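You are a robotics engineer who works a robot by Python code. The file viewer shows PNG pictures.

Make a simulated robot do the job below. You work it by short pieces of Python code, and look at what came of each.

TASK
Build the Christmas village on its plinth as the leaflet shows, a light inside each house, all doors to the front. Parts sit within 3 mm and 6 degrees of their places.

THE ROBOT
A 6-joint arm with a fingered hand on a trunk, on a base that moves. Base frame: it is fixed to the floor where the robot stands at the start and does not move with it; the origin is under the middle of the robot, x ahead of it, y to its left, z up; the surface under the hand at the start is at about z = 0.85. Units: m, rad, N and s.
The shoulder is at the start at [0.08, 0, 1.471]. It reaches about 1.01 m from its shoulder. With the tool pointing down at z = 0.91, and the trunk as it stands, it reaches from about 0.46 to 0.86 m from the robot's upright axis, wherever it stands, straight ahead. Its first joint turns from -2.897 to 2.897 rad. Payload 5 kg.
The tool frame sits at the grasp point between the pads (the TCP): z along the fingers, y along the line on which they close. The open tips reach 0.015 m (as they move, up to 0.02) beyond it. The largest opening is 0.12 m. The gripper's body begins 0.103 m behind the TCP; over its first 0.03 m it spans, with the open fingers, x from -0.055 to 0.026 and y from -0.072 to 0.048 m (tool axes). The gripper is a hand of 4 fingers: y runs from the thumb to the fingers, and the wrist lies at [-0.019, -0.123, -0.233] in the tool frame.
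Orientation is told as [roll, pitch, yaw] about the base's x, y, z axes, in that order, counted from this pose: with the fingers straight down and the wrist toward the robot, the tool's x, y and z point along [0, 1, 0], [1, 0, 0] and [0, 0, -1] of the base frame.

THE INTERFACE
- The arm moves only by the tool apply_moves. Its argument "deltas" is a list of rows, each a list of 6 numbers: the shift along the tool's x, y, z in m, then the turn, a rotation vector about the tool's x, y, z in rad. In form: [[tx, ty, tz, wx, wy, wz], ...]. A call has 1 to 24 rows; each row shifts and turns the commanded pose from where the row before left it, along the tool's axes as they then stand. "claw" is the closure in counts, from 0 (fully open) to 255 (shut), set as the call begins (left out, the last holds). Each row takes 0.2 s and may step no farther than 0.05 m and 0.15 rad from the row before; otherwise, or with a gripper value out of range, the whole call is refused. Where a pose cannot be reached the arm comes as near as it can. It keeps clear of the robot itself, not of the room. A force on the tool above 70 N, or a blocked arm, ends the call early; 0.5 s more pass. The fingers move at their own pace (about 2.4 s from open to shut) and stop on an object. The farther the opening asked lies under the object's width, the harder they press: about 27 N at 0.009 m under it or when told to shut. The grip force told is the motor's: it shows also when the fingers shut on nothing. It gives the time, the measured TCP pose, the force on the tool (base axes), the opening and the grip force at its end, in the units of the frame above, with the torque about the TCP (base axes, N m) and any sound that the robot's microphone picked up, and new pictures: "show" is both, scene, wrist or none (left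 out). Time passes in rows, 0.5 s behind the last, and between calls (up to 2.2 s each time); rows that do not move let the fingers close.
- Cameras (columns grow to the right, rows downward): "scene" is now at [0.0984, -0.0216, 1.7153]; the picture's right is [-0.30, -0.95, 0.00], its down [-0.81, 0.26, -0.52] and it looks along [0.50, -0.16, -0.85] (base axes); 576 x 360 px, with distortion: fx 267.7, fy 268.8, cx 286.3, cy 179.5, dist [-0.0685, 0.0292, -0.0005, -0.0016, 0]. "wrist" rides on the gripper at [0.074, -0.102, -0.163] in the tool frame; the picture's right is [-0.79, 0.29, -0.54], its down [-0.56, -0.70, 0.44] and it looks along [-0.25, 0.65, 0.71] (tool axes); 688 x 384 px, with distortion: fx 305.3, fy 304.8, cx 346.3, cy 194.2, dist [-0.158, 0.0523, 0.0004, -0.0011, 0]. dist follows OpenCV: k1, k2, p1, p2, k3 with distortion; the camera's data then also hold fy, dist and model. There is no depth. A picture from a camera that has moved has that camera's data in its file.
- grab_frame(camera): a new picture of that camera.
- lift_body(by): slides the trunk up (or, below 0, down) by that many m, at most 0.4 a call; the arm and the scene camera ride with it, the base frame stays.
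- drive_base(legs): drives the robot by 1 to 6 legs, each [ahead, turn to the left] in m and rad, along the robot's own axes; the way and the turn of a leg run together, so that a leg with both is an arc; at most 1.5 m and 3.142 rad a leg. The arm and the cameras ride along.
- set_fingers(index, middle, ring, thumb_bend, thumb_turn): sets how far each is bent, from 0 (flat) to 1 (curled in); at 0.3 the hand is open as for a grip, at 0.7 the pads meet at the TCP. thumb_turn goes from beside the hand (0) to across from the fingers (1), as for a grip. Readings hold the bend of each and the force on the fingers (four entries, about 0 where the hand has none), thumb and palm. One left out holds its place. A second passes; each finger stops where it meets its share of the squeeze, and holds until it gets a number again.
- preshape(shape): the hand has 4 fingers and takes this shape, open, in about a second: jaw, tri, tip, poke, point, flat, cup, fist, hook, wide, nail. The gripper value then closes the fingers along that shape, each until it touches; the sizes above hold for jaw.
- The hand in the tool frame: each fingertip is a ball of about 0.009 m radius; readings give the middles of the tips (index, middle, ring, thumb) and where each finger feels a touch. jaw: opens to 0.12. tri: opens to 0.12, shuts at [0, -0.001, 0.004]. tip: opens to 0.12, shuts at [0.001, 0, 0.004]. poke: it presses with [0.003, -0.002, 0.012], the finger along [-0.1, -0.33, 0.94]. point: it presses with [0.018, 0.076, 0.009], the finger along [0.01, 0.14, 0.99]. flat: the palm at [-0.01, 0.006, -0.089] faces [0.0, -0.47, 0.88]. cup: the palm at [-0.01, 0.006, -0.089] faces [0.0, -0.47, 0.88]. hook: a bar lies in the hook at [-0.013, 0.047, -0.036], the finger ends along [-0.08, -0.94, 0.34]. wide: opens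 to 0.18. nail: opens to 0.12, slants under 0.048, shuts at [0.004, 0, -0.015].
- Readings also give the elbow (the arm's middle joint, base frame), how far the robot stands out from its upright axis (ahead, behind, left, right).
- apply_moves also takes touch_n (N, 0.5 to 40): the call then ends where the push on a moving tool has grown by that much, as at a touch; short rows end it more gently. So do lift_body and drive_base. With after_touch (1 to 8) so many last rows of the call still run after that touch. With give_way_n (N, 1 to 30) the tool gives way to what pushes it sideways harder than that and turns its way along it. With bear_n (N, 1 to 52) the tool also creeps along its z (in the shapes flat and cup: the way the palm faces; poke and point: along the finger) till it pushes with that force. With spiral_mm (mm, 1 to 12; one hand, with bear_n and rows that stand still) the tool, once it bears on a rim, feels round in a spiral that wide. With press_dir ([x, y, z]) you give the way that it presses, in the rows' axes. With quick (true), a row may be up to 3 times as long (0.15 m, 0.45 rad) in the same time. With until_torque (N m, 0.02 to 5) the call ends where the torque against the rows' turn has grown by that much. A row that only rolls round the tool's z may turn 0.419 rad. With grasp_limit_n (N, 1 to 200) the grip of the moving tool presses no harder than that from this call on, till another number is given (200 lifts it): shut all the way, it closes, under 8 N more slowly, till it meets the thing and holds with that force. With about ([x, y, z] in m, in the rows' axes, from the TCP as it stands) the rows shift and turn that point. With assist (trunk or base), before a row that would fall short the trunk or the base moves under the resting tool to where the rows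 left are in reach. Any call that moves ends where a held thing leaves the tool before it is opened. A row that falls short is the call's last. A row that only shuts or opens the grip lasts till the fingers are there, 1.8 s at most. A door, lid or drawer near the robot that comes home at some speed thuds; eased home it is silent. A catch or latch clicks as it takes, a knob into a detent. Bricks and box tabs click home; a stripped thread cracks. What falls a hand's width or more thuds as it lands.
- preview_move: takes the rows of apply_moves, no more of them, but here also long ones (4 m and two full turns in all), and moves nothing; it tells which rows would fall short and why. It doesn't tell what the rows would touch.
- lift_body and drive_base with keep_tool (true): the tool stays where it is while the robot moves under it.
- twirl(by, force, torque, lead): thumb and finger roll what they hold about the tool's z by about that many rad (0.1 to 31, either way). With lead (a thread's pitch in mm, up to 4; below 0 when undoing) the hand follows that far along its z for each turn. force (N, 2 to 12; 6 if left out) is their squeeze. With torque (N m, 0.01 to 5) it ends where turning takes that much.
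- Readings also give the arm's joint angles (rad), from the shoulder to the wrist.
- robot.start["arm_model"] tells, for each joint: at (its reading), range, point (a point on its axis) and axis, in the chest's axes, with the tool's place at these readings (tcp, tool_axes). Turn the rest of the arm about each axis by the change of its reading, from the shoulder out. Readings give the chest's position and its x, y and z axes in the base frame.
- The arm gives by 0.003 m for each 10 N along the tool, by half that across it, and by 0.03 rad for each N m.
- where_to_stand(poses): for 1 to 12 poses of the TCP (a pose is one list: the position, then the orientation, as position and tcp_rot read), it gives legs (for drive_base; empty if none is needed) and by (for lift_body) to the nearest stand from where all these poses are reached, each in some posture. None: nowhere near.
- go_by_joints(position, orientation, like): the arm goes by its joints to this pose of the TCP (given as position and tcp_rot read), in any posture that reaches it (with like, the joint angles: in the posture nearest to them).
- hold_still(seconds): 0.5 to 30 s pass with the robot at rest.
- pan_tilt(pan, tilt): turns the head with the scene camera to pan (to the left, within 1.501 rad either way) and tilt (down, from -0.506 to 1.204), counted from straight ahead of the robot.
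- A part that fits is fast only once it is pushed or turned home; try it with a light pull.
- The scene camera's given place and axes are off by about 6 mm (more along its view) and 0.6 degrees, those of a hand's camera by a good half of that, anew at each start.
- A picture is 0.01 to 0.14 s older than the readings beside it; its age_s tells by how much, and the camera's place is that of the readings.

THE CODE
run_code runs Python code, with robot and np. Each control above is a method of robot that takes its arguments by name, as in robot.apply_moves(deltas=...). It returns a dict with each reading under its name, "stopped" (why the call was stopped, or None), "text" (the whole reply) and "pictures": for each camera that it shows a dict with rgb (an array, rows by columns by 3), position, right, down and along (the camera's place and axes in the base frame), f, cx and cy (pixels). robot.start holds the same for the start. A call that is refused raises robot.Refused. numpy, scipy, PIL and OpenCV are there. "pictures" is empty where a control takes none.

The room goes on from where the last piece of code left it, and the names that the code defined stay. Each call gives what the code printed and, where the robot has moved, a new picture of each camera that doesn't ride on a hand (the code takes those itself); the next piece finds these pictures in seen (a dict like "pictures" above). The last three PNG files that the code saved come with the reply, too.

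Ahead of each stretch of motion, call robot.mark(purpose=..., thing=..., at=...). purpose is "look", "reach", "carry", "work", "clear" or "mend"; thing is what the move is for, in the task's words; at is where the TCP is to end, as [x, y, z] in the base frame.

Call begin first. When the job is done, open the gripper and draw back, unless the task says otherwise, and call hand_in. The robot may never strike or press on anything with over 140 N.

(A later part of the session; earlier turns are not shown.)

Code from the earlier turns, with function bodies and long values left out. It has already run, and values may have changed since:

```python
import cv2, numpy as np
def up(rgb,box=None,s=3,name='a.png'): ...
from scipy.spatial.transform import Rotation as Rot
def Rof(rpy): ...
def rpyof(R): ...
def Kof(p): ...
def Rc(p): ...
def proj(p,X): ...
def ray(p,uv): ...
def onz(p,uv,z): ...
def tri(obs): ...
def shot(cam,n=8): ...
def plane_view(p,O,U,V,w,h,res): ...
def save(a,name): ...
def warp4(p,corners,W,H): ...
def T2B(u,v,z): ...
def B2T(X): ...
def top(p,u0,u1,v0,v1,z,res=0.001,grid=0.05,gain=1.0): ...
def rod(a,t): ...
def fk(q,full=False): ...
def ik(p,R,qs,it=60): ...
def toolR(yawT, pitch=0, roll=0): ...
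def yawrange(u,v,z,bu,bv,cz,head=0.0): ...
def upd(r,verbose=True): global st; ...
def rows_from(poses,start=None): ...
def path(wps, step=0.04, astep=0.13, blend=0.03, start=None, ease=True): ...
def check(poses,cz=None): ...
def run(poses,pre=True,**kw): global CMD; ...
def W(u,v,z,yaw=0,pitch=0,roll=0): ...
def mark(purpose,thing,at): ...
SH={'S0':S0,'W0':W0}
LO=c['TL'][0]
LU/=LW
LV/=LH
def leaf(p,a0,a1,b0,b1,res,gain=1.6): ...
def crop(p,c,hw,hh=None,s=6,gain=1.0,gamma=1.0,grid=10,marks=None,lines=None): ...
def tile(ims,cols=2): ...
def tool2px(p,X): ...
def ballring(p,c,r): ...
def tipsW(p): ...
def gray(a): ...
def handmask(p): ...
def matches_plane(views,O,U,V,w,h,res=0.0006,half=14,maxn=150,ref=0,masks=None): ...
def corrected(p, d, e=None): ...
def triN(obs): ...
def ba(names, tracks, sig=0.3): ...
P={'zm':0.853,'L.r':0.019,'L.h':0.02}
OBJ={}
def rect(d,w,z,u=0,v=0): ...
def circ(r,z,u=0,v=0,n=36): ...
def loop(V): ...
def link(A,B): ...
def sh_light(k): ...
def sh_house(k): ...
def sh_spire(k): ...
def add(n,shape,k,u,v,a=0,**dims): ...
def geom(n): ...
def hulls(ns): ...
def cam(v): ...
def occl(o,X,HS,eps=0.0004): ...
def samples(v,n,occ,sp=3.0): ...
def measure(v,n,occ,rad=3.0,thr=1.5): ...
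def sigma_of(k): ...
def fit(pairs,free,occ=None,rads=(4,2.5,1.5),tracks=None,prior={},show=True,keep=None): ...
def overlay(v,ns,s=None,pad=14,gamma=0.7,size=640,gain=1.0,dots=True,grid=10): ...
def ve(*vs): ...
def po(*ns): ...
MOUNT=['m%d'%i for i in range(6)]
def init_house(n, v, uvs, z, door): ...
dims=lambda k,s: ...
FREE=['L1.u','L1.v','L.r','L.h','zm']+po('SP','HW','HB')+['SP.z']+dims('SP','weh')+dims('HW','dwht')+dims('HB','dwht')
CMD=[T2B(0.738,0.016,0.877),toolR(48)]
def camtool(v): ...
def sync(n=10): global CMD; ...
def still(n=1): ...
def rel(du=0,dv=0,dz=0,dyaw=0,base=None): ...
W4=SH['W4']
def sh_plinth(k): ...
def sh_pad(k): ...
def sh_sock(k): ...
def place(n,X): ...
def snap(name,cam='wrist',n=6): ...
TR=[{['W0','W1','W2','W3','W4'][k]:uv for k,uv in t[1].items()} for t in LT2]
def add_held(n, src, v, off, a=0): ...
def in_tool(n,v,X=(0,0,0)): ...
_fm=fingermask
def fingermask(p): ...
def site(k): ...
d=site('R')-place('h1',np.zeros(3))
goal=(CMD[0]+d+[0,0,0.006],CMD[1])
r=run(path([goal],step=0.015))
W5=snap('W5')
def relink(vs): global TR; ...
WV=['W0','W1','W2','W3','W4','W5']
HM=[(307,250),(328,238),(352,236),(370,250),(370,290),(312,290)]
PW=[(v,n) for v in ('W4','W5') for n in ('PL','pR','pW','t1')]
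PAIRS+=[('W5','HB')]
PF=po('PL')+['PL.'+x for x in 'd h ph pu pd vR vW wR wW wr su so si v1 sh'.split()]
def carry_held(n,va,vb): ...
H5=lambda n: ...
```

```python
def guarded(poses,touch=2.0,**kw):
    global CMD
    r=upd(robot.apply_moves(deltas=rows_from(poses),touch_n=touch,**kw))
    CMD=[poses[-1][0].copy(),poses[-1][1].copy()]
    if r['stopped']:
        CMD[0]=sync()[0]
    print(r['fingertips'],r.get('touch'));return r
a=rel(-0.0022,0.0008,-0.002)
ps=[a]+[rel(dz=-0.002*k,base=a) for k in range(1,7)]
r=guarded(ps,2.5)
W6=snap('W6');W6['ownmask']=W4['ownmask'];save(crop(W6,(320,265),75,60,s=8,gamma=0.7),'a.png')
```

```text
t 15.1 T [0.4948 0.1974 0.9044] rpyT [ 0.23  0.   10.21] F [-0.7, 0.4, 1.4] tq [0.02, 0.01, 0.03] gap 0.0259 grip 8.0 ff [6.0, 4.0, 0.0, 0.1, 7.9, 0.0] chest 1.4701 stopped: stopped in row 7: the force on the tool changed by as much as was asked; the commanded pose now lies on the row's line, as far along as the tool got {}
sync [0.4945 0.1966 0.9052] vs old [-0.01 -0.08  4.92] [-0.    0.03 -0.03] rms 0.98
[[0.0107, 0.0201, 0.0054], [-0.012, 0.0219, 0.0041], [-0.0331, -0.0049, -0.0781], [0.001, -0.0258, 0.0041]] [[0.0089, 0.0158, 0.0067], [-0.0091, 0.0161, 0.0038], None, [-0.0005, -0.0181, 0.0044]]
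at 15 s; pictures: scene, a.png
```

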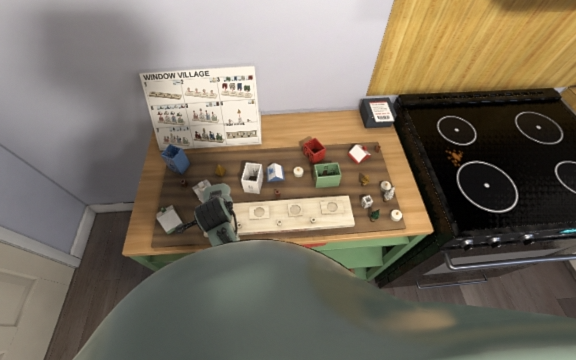

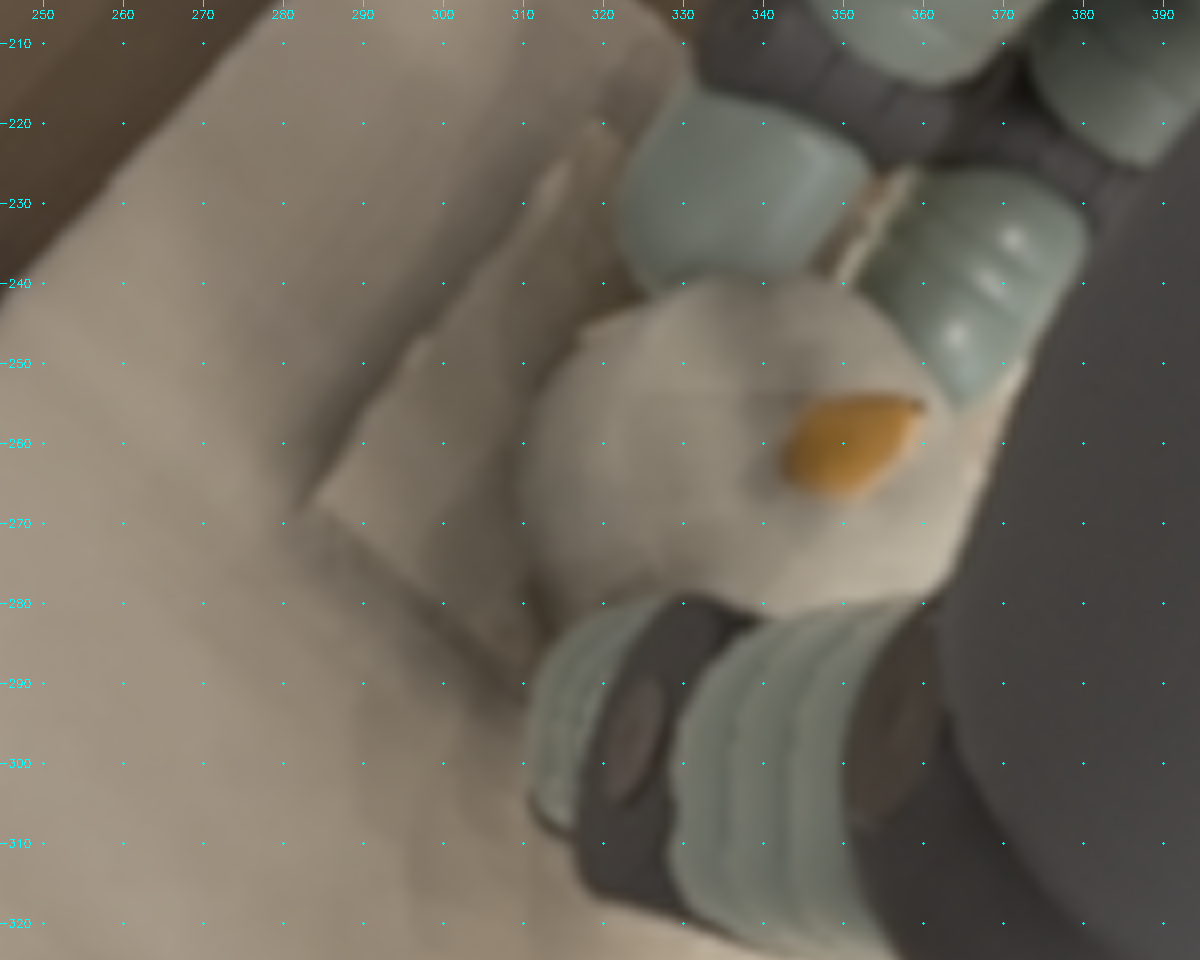

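```python
W6['ownmask']=[W4['ownmask'][0],[(303,245),(328,236),(352,236),(370,250),(370,290),(305,290)]]
cam('W6')
fit([('W6',n) for n in ('PL','pR','pW','t1','HB')],ve('W6'),rads=(4,2,1.3),occ=['PL'],show=2)
W6['ownmask']=[W4['ownmask'][0]]
carry_held('h1','W5','W6')
print(B2T(site('R')-place('h1',np.zeros(3)))*1000)
fit([('W6','h1')],H5('h1'),rads=(2.5,1.5),occ=[],prior={'h1.z':(P['h1.z'],0.0007),'h1.tx':(0,1.5),'h1.ty':(0,1.5)})
print(B2T(site('R')-place('h1',np.zeros(3)))*1000)
def norm_crop(v,c,hw,hh,s,lo=None,hi=None,**k):
    p=dict(SH[v]);a=p['rgb'][max(0,int(c[1]-hh)):int(c[1]+hh),max(0,int(c[0]-hw)):int(c[0]+hw)]
    lo=np.percentile(a,1) if lo is None else lo;hi=np.percentile(a,99) if hi is None else hi
    p['rgb']=(p['rgb']-lo)/(hi-lo)*255;return crop(p,c,hw,hh,s=s,**k)
c=cam('W6');rim=proj(c,place('PL',circ(P['PL.wr'],P['PL.h']+P['PL.ph'],P['PL.pu'],P['PL.vR'],72)));bot=proj(c,place('h1',circ(P['L.r'],0,n=72)))
save(tile([norm_crop('W6',(325,265),30,30,12),norm_crop('W6',(325,265),30,30,12,lines=[rim],marks=bot[::3])]),'a.png')
```

```text
W6.e0=0.26(0.27) W6.e1=0.33(0.22) W6.e2=-0.21(0.17) W6.e3=-0.48(0.94) W6.e4=0.60(1.05) W6.e5=1.05(0.68)
W6/PL:n229,0.08 W6/pR:n25,0.29 W6/pW:n75,0.06 W6/t1:n24,0.17 W6/HB:n67,0.16
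[0.00736792 0.30622284 2.56642284]
h1.u=494.42(0.66) h1.v=192.72(0.41) h1.z=886.54(0.69) h1.tx=0.19(1.20) h1.ty=-0.07(1.36)
W6/h1:n34,0.40
[0.49888813 0.50753213 2.60967589]
at 15 s; pictures: a.png
```

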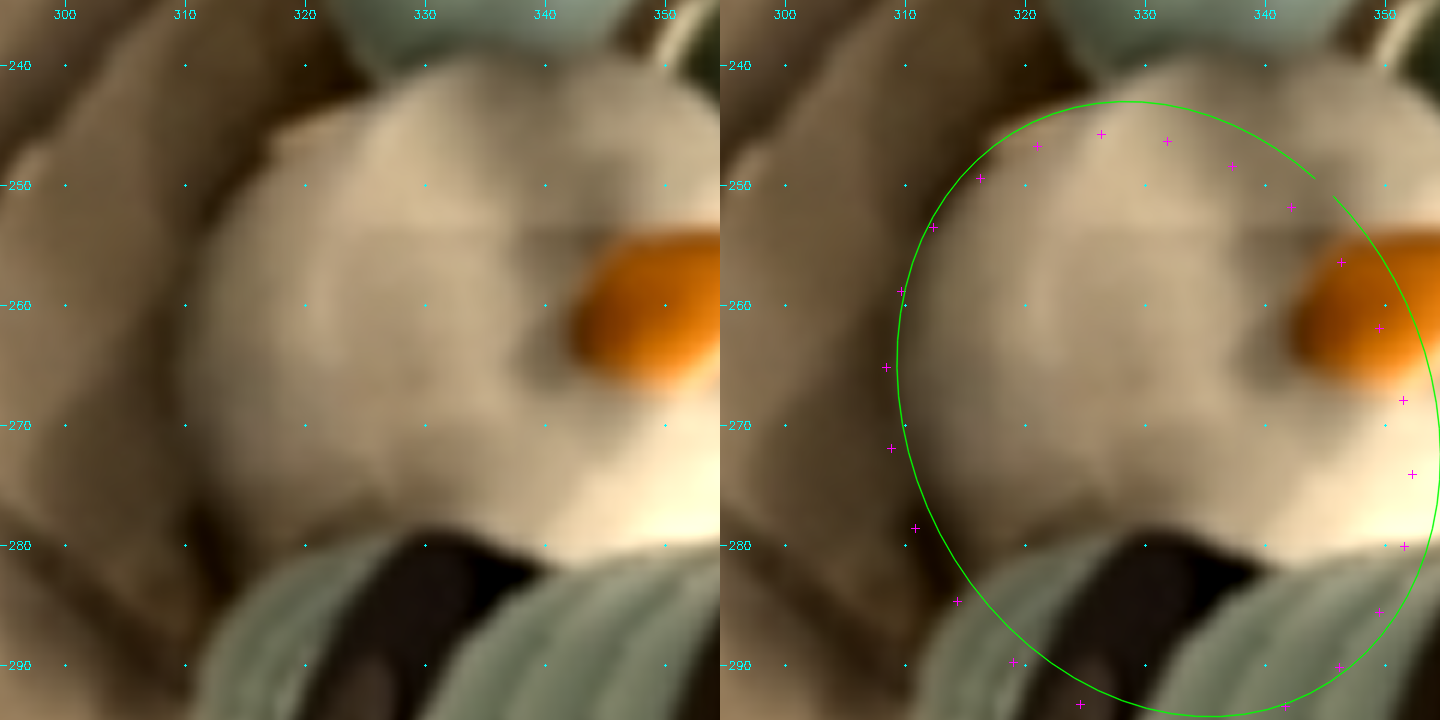

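```python
def init_light(n,v,uv):
    X=B2T(onz(cam(v),uv,P['zm']+0.017))[0];add(n,'light','L',X[0],X[1])
init_light('L2','S4',(298,170.3));init_light('L3','S4',(385.5,184.5));init_light('L4','S4',(396.3,214))
fit([(v,n) for v in ('S0','S1','S4') for n in ('L2','L4')],['L2.u','L2.v','L4.u','L4.v'],rads=(1.5,1),occ=[])
print(P['L3.u'],P['L3.v'])
save(tile([crop(cam('S4'),(322,162),28,s=12,gamma=0.7,grid=5),crop(cam('S4'),(362,158),28,s=12,gamma=0.7,grid=5),crop(cam('S4'),(380,200),28,s=12,gamma=0.8,grid=5)],2),'a.png')
```

```text
L2.u=657.69(0.51) L2.v=-83.33(0.48) L4.u=452.28(0.43) L4.v=-402.07(0.46)
S0/L2:n56,0.13 S0/L4:n52,0.11 S1/L2:n56,0.13 S1/L4:n52,0.08 S4/L2:n56,0.14 S4/L4:n53,0.09
0.5700413640201266 -0.39628175634639395
at 15 s; pictures: a.png
```

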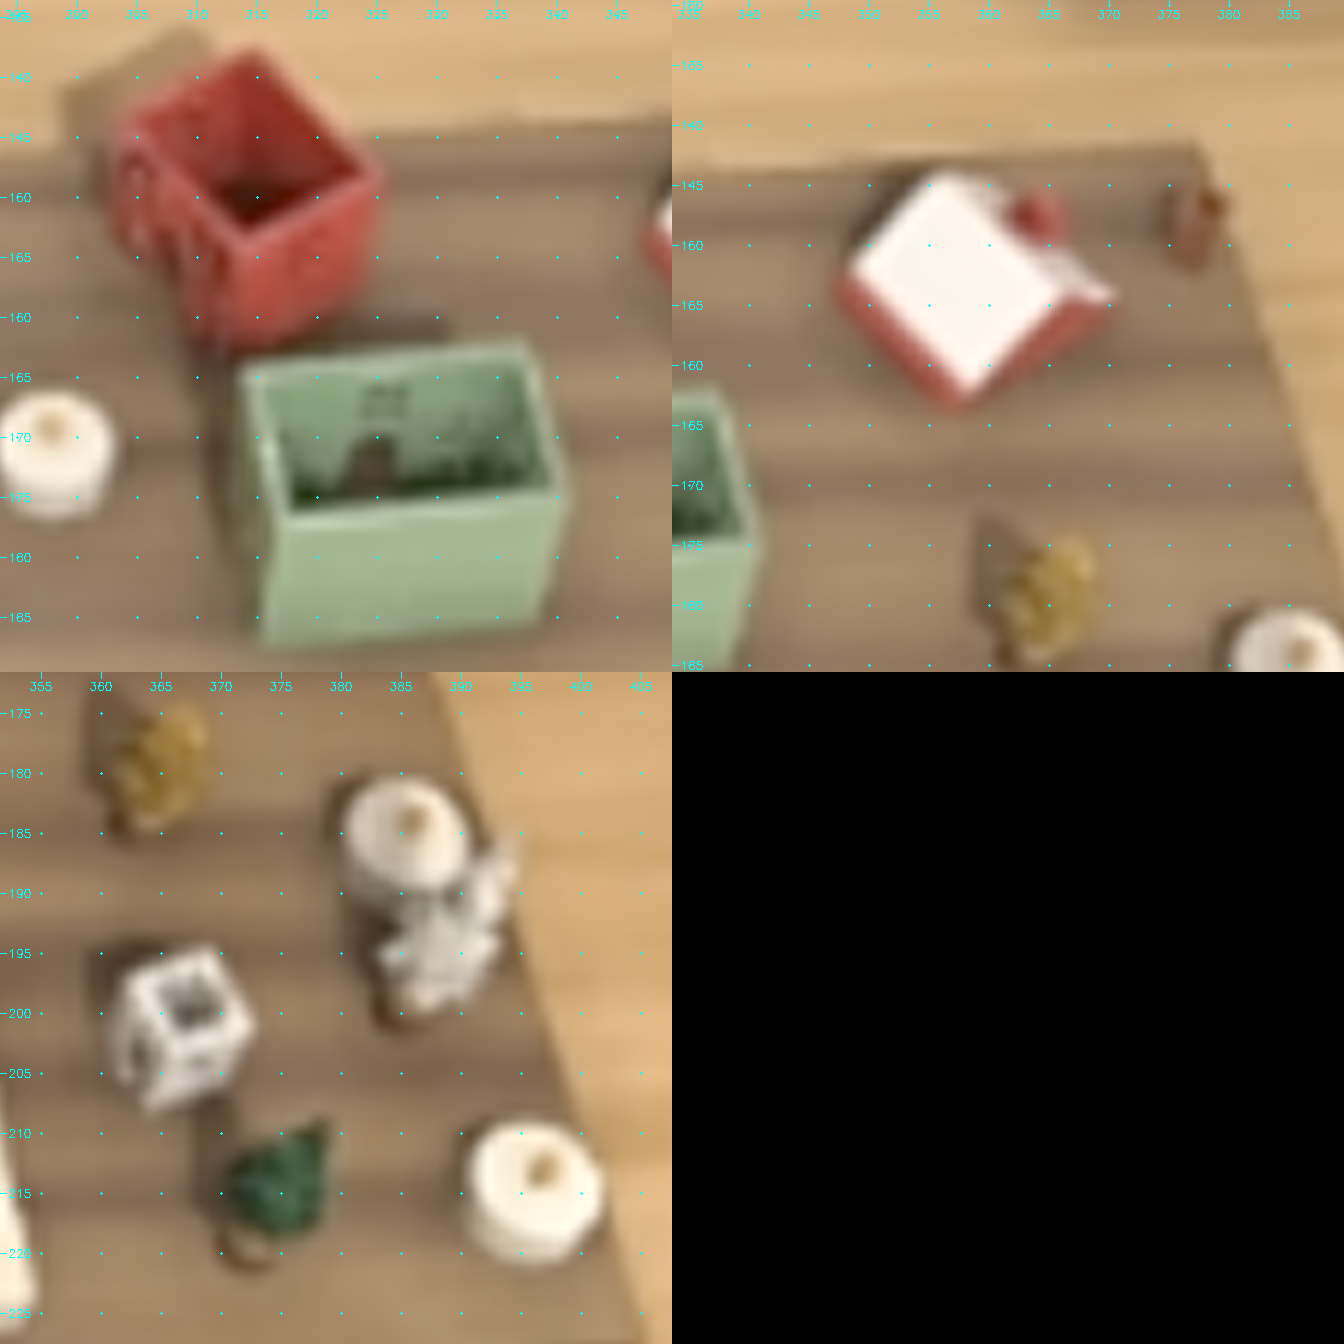

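```python
init_house('HR','S4',[(314.8,137.5),(325.5,148),(314,153.8),(303,143.8)],0.922,-55)
init_house('HG','S4',[(313.5,164.3),(337.5,162),(341,174.5),(316.5,177)],0.92,180)
P['HR.d']=P['HG.d']=0.056;P['HR.w']=0.066;P['HG.w']=0.086
fit([(v,n) for v in ('S0','S1','S4') for n in ('HR','HG')],po('HR','HG')+['HR.h','HG.h'],rads=(2,1.2),occ=['HR','HG'])
g=lambda uv,z:np.round(B2T(onz(cam('S4'),uv,z))[0],4)
print('gold',g((363,184),0.864),g((367.5,174.5),0.92),'silver',g((385,200),0.864),g((394,186),0.95),'green',g((372,220),0.864),g((378.5,209),0.93),'belfry',g((367.5,199),0.895),'chim',g((378.5,146.5),0.89),g((277,193),0.89))
# rough hand: spheres in the tool frame
def hand_spheres(gap,shape='tri'):
    h=gap/2+0.009;S=[]
    def chain(pts,r):
        for a,b in zip(pts[:-1],pts[1:]):
            for t in np.linspace(0,1,5): S.append(np.r_[np.array(a)*(1-t)+np.array(b)*t,r])
    k=0.034+0.45*h*0.6
    for x in (0.011,-0.011): 
        chain([(x,h,0.006),(x,h*0.85+0.014,-0.018)],0.0095);chain([(x,h*0.85+0.014,-0.018),(x,k,-0.045),(x,0.03,-0.09)],0.0125)
    chain([(0,-h,0.006),(0,-h*0.85-0.016,-0.016)],0.010);chain([(0,-h*0.85-0.016,-0.016),(0,-k-0.004,-0.04)],0.013);chain([(0,-k-0.004,-0.04),(0,-0.04,-0.095)],0.02)
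    chain([(-0.034,-0.006,-0.07),(-0.035,0.0,-0.04),(-0.036,0.025,-0.035),(-0.037,0.035,-0.09)],0.012)
    for x in (-0.04,-0.015,0.008): chain([(x,0.03,-0.105),(x,-0.04,-0.125),(x,-0.09,-0.19)],0.021)
    S.append([0.074,-0.102,-0.165,0.025]);return np.array(S)
EXTRA={'TGo':(0.596,-0.322,0.018,0.925),'TSi':(0.516,-0.388,0.018,0.955),'TGr':(0.447,-0.322,0.018,0.935),'BF':(0.51,-0.316,0.019,0.897),'C2':(0.735,-0.411,0.012,0.892),'C1':(0.567,0.0,0.012,0.892),'C3':(0.638,0.343,0.012,0.892),'RB':(0.656,0.003,0.043,0.897),'RR':(0.715,-0.332,0.05,0.905),'RW':(0.595,0.258,0.05,0.92),'RG':(0.487,0.375,0.055,0.915)}
GONE=set()
def clearance(poses,gap,skip=(),extra=None,top=4):
    S=hand_spheres(gap)
    if extra is not None: S=np.r_[S,extra]
    X=np.concatenate([p+S[:,:3]@R.T for p,R in poses]);rr=np.tile(S[:,3],len(poses));out={}
    for n in OBJ:
        if n in skip or n in GONE or n[0]=='h': continue
        out[n]=min(((X@E[:,:3].T+E[:,3]).max(1)-rr).min() for E in hulls([n]))
    T=B2T(X)
    for n,(u,v,r,z) in EXTRA.items():
        if n in skip or n in OBJ: continue
        out[n]=(np.hypot(np.maximum(np.hypot(T[:,0]-u,T[:,1]-v)-r,0),np.maximum(T[:,2]-z,0))-rr).min()
    nl=np.cross(LU,LV);nl*=-np.sign(nl[0]);out['leaflet']=np.where(T[:,1]>0.03,(X-LO)@nl-rr,1).min()
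    return [(n,round(float(out[n])*1000)) for n in sorted(out,key=out.get)[:top]]
P['L1.u'],P['L1.v'],_=B2T(site('R'));P['L1.z']=0.885
for y in (-30,-15,0,15,30): print(y,clearance([W(0.6577,-0.0833,0.8805,y)],0.055,skip=['L2']))
for y in (-100,-80,-60,-40,-20,0,30,60): print(y,clearance([W(0.570,-0.396,0.8805,y)],0.052,skip=['L3'],top=2),clearance([W(0.452,-0.402,0.8805,y)],0.052,skip=['L4'],top=2))
```

```text
HR [ 0.73467564 -0.15184131] -61.90547190820049 0.05425747935223023 0.06243774776385648
HG [ 0.62570482 -0.18357644] -176.8572350890803 0.05459179269300047 0.08834121777740159
HR.u=737.00(1.83) HR.v=-151.56(0.75) HR.a=-59.56(2.18) HG.u=617.91(1.09) HG.v=-181.18(0.71) HG.a=-178.04(1.31) HR.h=58.08(2.61) HG.h=71.92(1.99)
S0/HR:n34,0.27 S0/HG:n47,0.35 S1/HR:n34,0.36 S1/HG:n46,0.32 S4/HR:n34,0.30 S4/HG:n46,0.37
gold [ 0.5875 -0.3195  0.864 ] [ 0.5926 -0.3234  0.92  ] silver [ 0.5153 -0.384   0.864 ] [ 0.5221 -0.3895  0.95  ] green [ 0.4435 -0.3181  0.864 ] [ 0.4528 -0.3237  0.93  ] belfry [ 0.5091 -0.3097  0.895 ] chim [ 0.737  -0.4114  0.89  ] [5.609e-01 6.000e-04 8.900e-01]
-30 [('HG', 1), ('HR', 14), ('RB', 18), ('C1', 51)]
-15 [('HG', 5), ('HR', 12), ('RB', 29), ('PL', 53)]
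0 [('HG', 6), ('HR', 12), ('RB', 32), ('PL', 52)]
15 [('HG', 7), ('HR', 16), ('RB', 21), ('PL', 53)]
30 [('RB', 9), ('HG', 11), ('HR', 22), ('PL', 58)]
-100 [('TSi', -10), ('TGo', -5)] [('TGr', -2), ('TSi', 25)]
-80 [('TSi', -9), ('TGo', 6)] [('TGr', -5), ('TSi', 34)]
-60 [('TSi', -1), ('BF', 21)] [('TGr', 5), ('TSi', 23)]
-40 [('TSi', -9), ('BF', 23)] [('TSi', 10), ('TGr', 21)]
-20 [('TSi', -20), ('BF', 32)] [('TSi', -4), ('TGr', 37)]
0 [('TSi', -20), ('L4', 33)] [('TSi', -10), ('L3', 44)]
30 [('TSi', -4), ('TGo', 13)] [('TSi', -10), ('BF', 29)]
60 [('TGo', 3), ('TSi', 18)] [('TSi', -12), ('TGr', 10)]
at 15 s; pictures: none, as the robot has not moved
```

```python
mark('clear','first light',rel(dz=0.04)[0])
up1=rel(dz=0.035);goal=W(0.6577,-0.0833,0.93,20)
ps=path([up1,W(0.53,0.09,0.975,14),W(0.64,-0.06,0.975,19),goal]);print(check(ps),clearance(ps,0.055,skip=['L1','pR','PL']))
r=run(still(1)+ps[:2],claw=137)
mark('reach','second light',T2B(0.6577,-0.0833,0.8805))
r=run(ps[2:])
W7=snap('W7');up(W7['rgb'],None,2,'a.png');S7=snap('S7','scene');save(crop(S7,(280,180),80,60,s=7,gamma=0.8),'b.png')
```

```text
(np.float64(0.0), np.float64(0.42), array([ 0.56,  0.31,  0.  ,  1.57,  0.4 , -1.37, -0.65])) [('HW', 15), ('HG', 19), ('RW', 19), ('RB', 30)]
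t 17.4 T [0.5006 0.1748 0.9464] rpyT [ 0.23 -0.11 10.72] F [0.5, -0.4, 1.2] tq [-0.05, 0.02, 0.02] gap 0.0554 grip 0.0 ff [0.0, 0.1, 0.0, 0.0, 0.0, 0.0] chest 1.4701 stopped: None {}
t 19.6 T [ 0.6574 -0.0831  0.9298] rpyT [ 0.17 -0.06 19.83] F [0.3, 0.2, 0.7] tq [0.0, -0.01, 0.0] gap 0.0554 grip 0.1 ff [0.1, 0.0, 0.1, 0.0, 0.0, 0.0] chest 1.4701 stopped: None {}
at 20 s; pictures: scene, a.png, b.png
```

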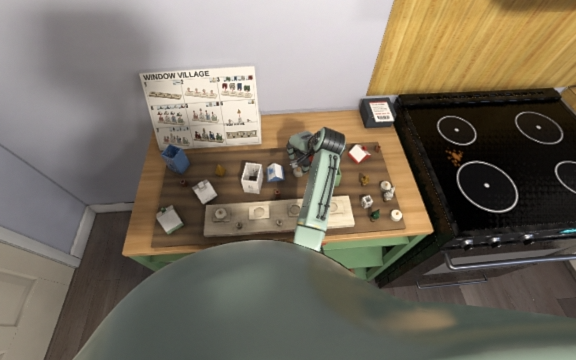

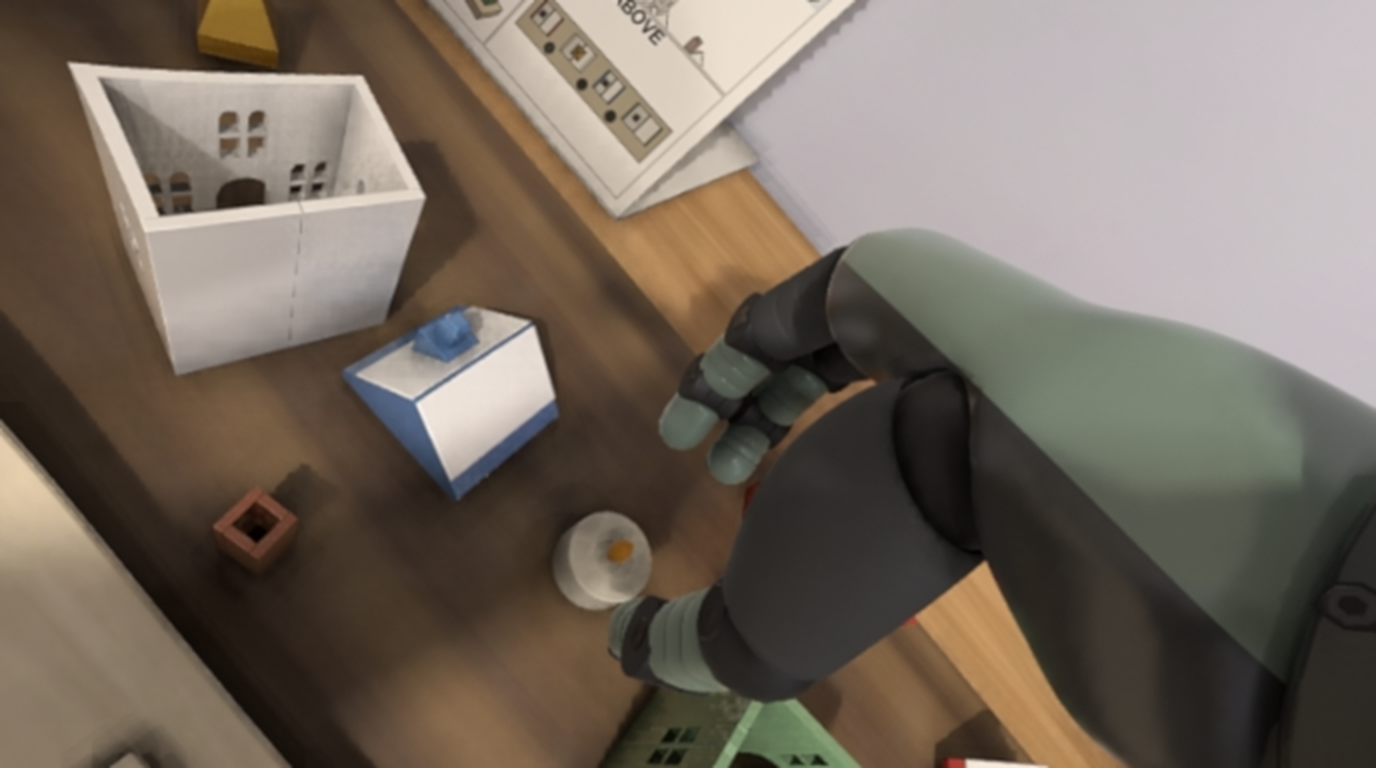

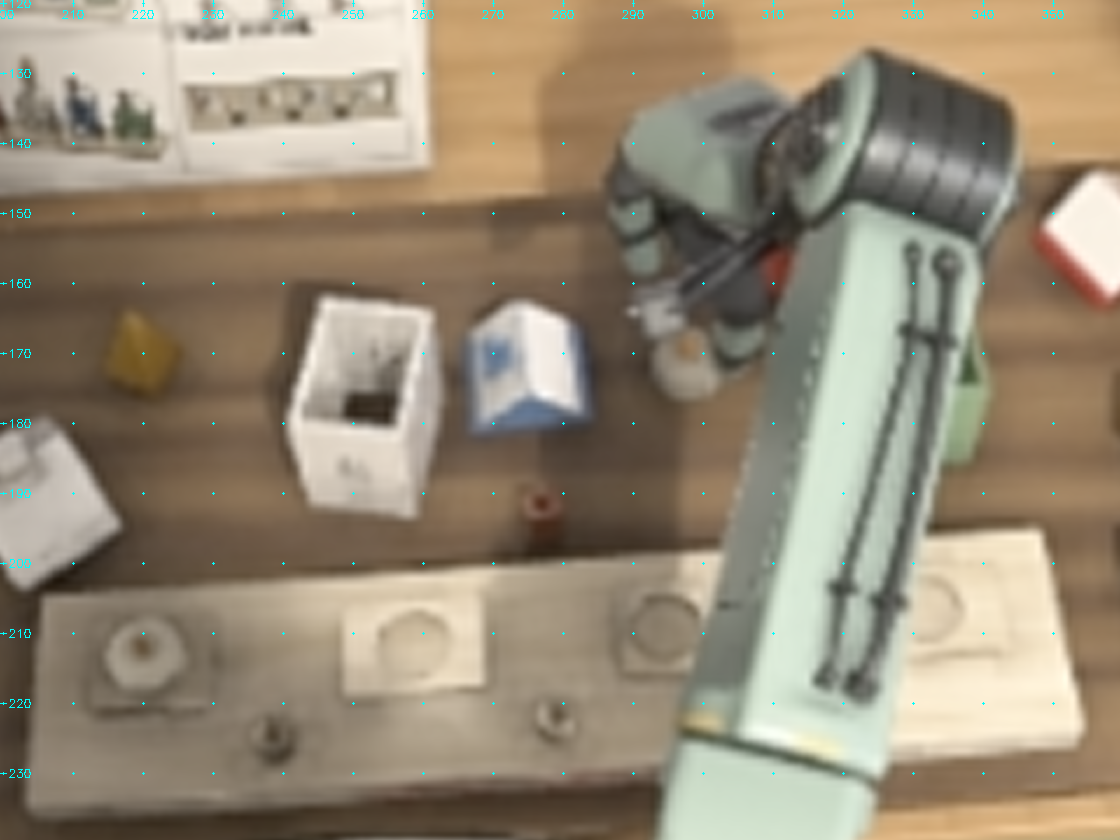

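```python
cam('W7')
fit([('W7','HW'),('W7','SP'),('W7','PL')],ve('W7'),rads=(4,2,1.3),occ=['HW'],show=2)
fit([('W7','L2')],['L2.u','L2.v'],rads=(4,2,1.3),occ=[])
save(tile([crop(SH['W7'],(226,200),60,55,s=7,gamma=0.7),crop(SH['W3'],(218,312),80,70,s=5,gamma=0.7),crop(SH['W7'],(128,264),28,s=12,gamma=0.6,grid=5),overlay('W7',['HG'],gamma=0.6)]),'a.png')
save(np.clip(plane_view(cam('W7'),LO+0.27*LU+0.215*LV,LU,LV,0.15,0.075,0.00012)*1.05,0,255),'b.png')
```

```text
W7.e0=1.17(0.24) W7.e1=-1.41(0.20) W7.e2=0.49(0.22) W7.e3=0.33(0.93) W7.e4=-0.14(0.95) W7.e5=-0.16(0.95)
W7/HW:n386,0.13 W7/SP:n38,0.16
L2.u=657.29(0.18) L2.v=-82.43(0.21)
W7/L2:n45,0.14
at 20 s; pictures: a.png, b.png
```

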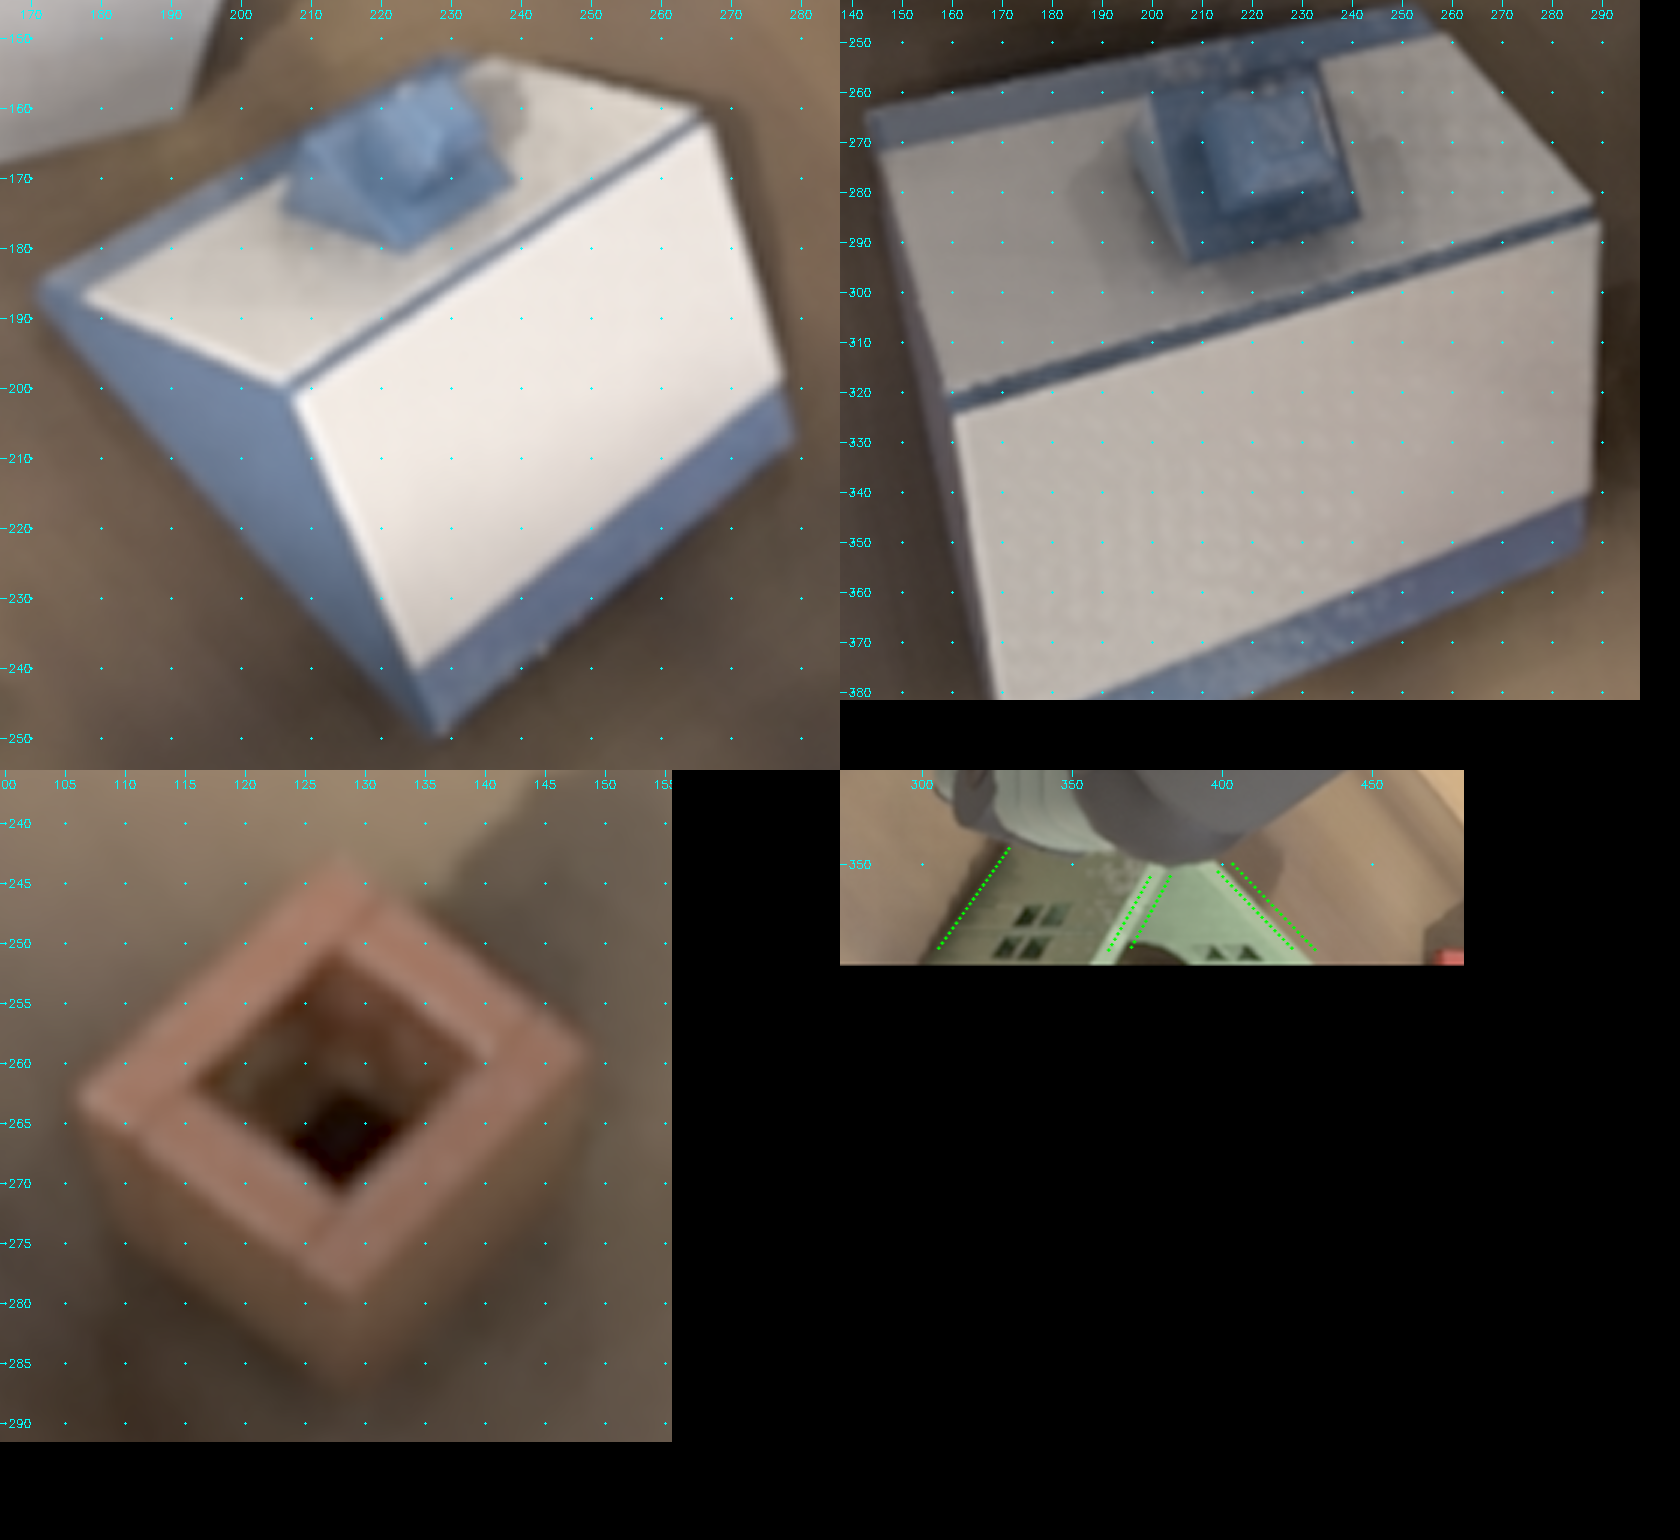

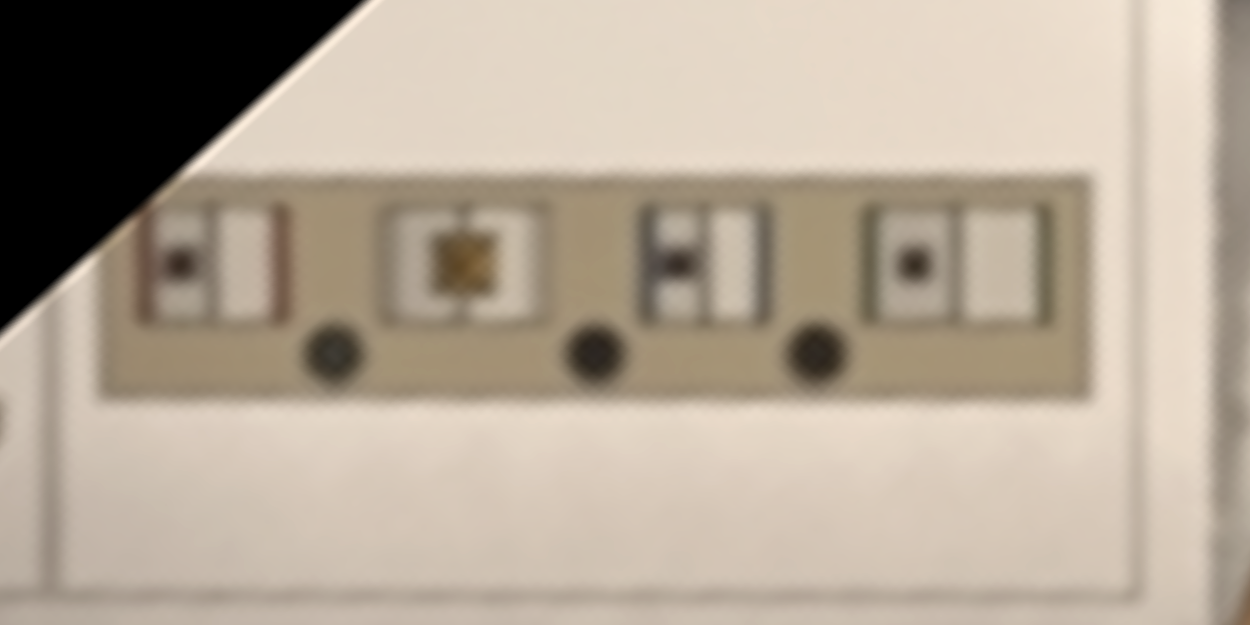

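```python
CT=np.array([0.0722,-0.1002,-0.1625]);CR=Rot.from_rotvec([0.6097,-0.8408,-2.4492]).as_matrix()
def tool_of(v):
    k=cam(v);R=Rc(k).T@CR;return k['position']-R@CT,R
tp,tR=tool_of('W7');print(B2T(tp-CMD[0])*1000,np.degrees(Rot.from_matrix(tR@CMD[1].T).as_rotvec()))
g=W(P['L2.u'],P['L2.v'],0.8805,20)
r=guarded(path([g],step=0.005,ease=False),3)
assert not r['stopped']
r=run(still(1),claw=255,grasp_limit_n=8);print(r['fingertips'],r.get('touch'))
assert 0.022<r['finger_gap']<0.036
W8=snap('W8');save(crop(W8,(320,265),75,60,s=8,gamma=0.7),'a.png')
```

```text
[ 1.01109629 -0.33077511  0.10759333] [ 0.00596578 -0.09483292 -0.23272645]
t 22.1 T [ 0.6573 -0.0828  0.8793] rpyT [ 0.06 -0.06 19.83] F [0.8, -0.3, 0.2] tq [-0.01, 0.02, 0.02] gap 0.0554 grip 0.1 ff [0.0, 0.0, 0.1, 0.1, 0.0, 0.0] chest 1.4701 stopped: None {}
[[0.0118, 0.0369, 0.0049], [-0.0121, 0.0354, 0.0039], [-0.0326, -0.0087, -0.0643], [-0.0009, -0.038, 0.0036]] None
t 24.0 T [ 0.6576 -0.0827  0.8796] rpyT [-0.06  0.   19.77] F [-1.0, -0.5, -0.1] tq [0.0, -0.01, -0.03] gap 0.0264 grip 7.9 ff [3.9, 4.1, 0.0, 0.0, 7.7, 0.0] chest 1.4701 stopped: None {}
[[0.0112, 0.023, 0.0045], [-0.0111, 0.0223, 0.0049], [-0.0329, -0.0069, -0.071], [0.0005, -0.0246, 0.0036]] [[0.0086, 0.017, 0.0044], [-0.0096, 0.0167, 0.0048], None, [0.0, -0.0169, 0.0038]]
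at 24 s; pictures: scene, a.png
```

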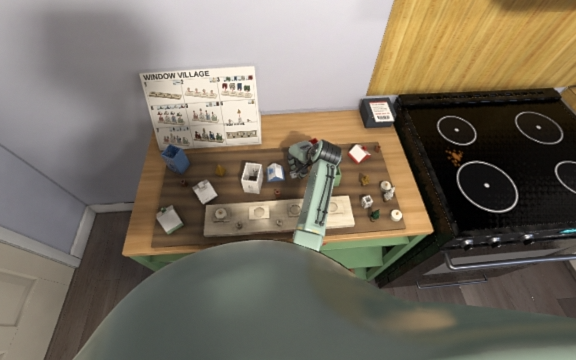

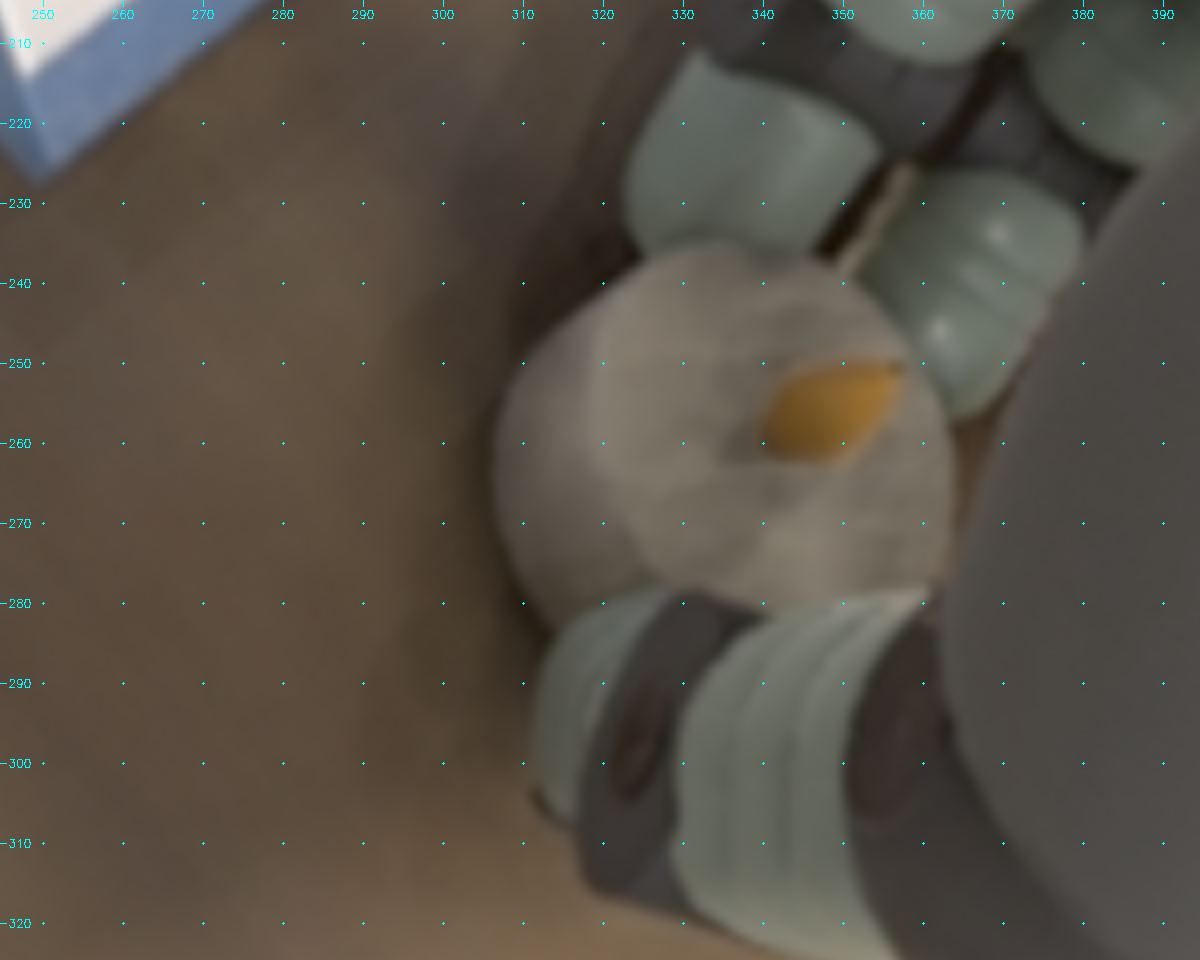

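```python
cam('W8');fit([('W8','HW'),('W8','SP')],ve('W8'),rads=(5,2,1.3),occ=['HW'],show=2)
LIGHTMASK=[[(688,200),(600,155),(520,138),(460,108),(425,114),(372,143),(352,165),(330,205),(320,228),(322,234),(335,230),(352,232),(366,245),(368,274),(356,276),(345,277),(328,275),(316,282),(309,296),(310,315),(320,321),(356,332),(372,340),(390,342),(420,328),(490,290),(540,384),(688,384)]]
W8['ownmask']=LIGHTMASK
fit([('W8','L2')],['L2.u','L2.v'],rads=(3,1.5),occ=[])
def hold(n,h):
    OBJ[h]=OBJ[n]
    for k in 'uva': P[h+'.'+k]=P[n+'.'+k]
    P[h+'.z']=P.get(n+'.z',P['zm']);P[h+'.tx']=P[h+'.ty']=0.;GONE.add(n)
def intool(n,v,X=(0,0,0)):
    tp,tR=tool_of(v);return tR.T@(place(n,np.array(X,float))-tp)
hold('L2','h2');off=intool('h2','W8');print(off)
R=toolR(10);goal=(site('W')+[0,0,0.005]-R@off,R)
ps=path([rel(dz=0.03),W(0.64,-0.075,0.945,19),W(0.52,0.045,0.945,11),(goal[0]+[0,0,0.02],R),goal],step=0.035,blend=0.02)
print(check(ps),clearance(ps[1:],0.03,skip=['pW','PL'],extra=[[0,0,0.008,0.02]]))
mark('carry','second light',goal[0]-[0,0,0.008])
r=run(ps);print(r['fingertips'])
W9=snap('W9');up(W9['rgb'],None,2,'a.png')
```

```text
W8.e0=-1.01(0.24) W8.e1=0.02(0.25) W8.e2=0.43(0.23) W8.e3=0.80(1.25) W8.e4=-0.04(1.05) W8.e5=-0.66(1.24)
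W8/HW:n260,0.20
L2.u=656.44(0.38) L2.v=-82.43(0.26)
W8/L2:n35,0.55
[ 0.00062795 -0.00164965  0.01542995]
(np.float64(0.0), np.float64(0.441), array([ 0.2 , -0.17,  0.  ,  2.09,  0.09, -1.28, -0.14])) [('HW', 11), ('HG', 20), ('RB', 24), ('C1', 25)]
t 26.4 T [0.4962 0.0663 0.9097] rpyT [-0.11  0.06  9.92] F [0.2, 0.0, 0.5] tq [-0.01, -0.01, 0.01] gap 0.0264 grip 7.6 ff [3.8, 4.3, 0.1, 0.1, 7.7, 0.0] chest 1.4701 stopped: None {}
[[0.0119, 0.0218, 0.0053], [-0.0109, 0.0213, 0.0039], [-0.0326, -0.0052, -0.0782], [0.0005, -0.0246, 0.0036]]
at 26 s; pictures: scene, a.png
```

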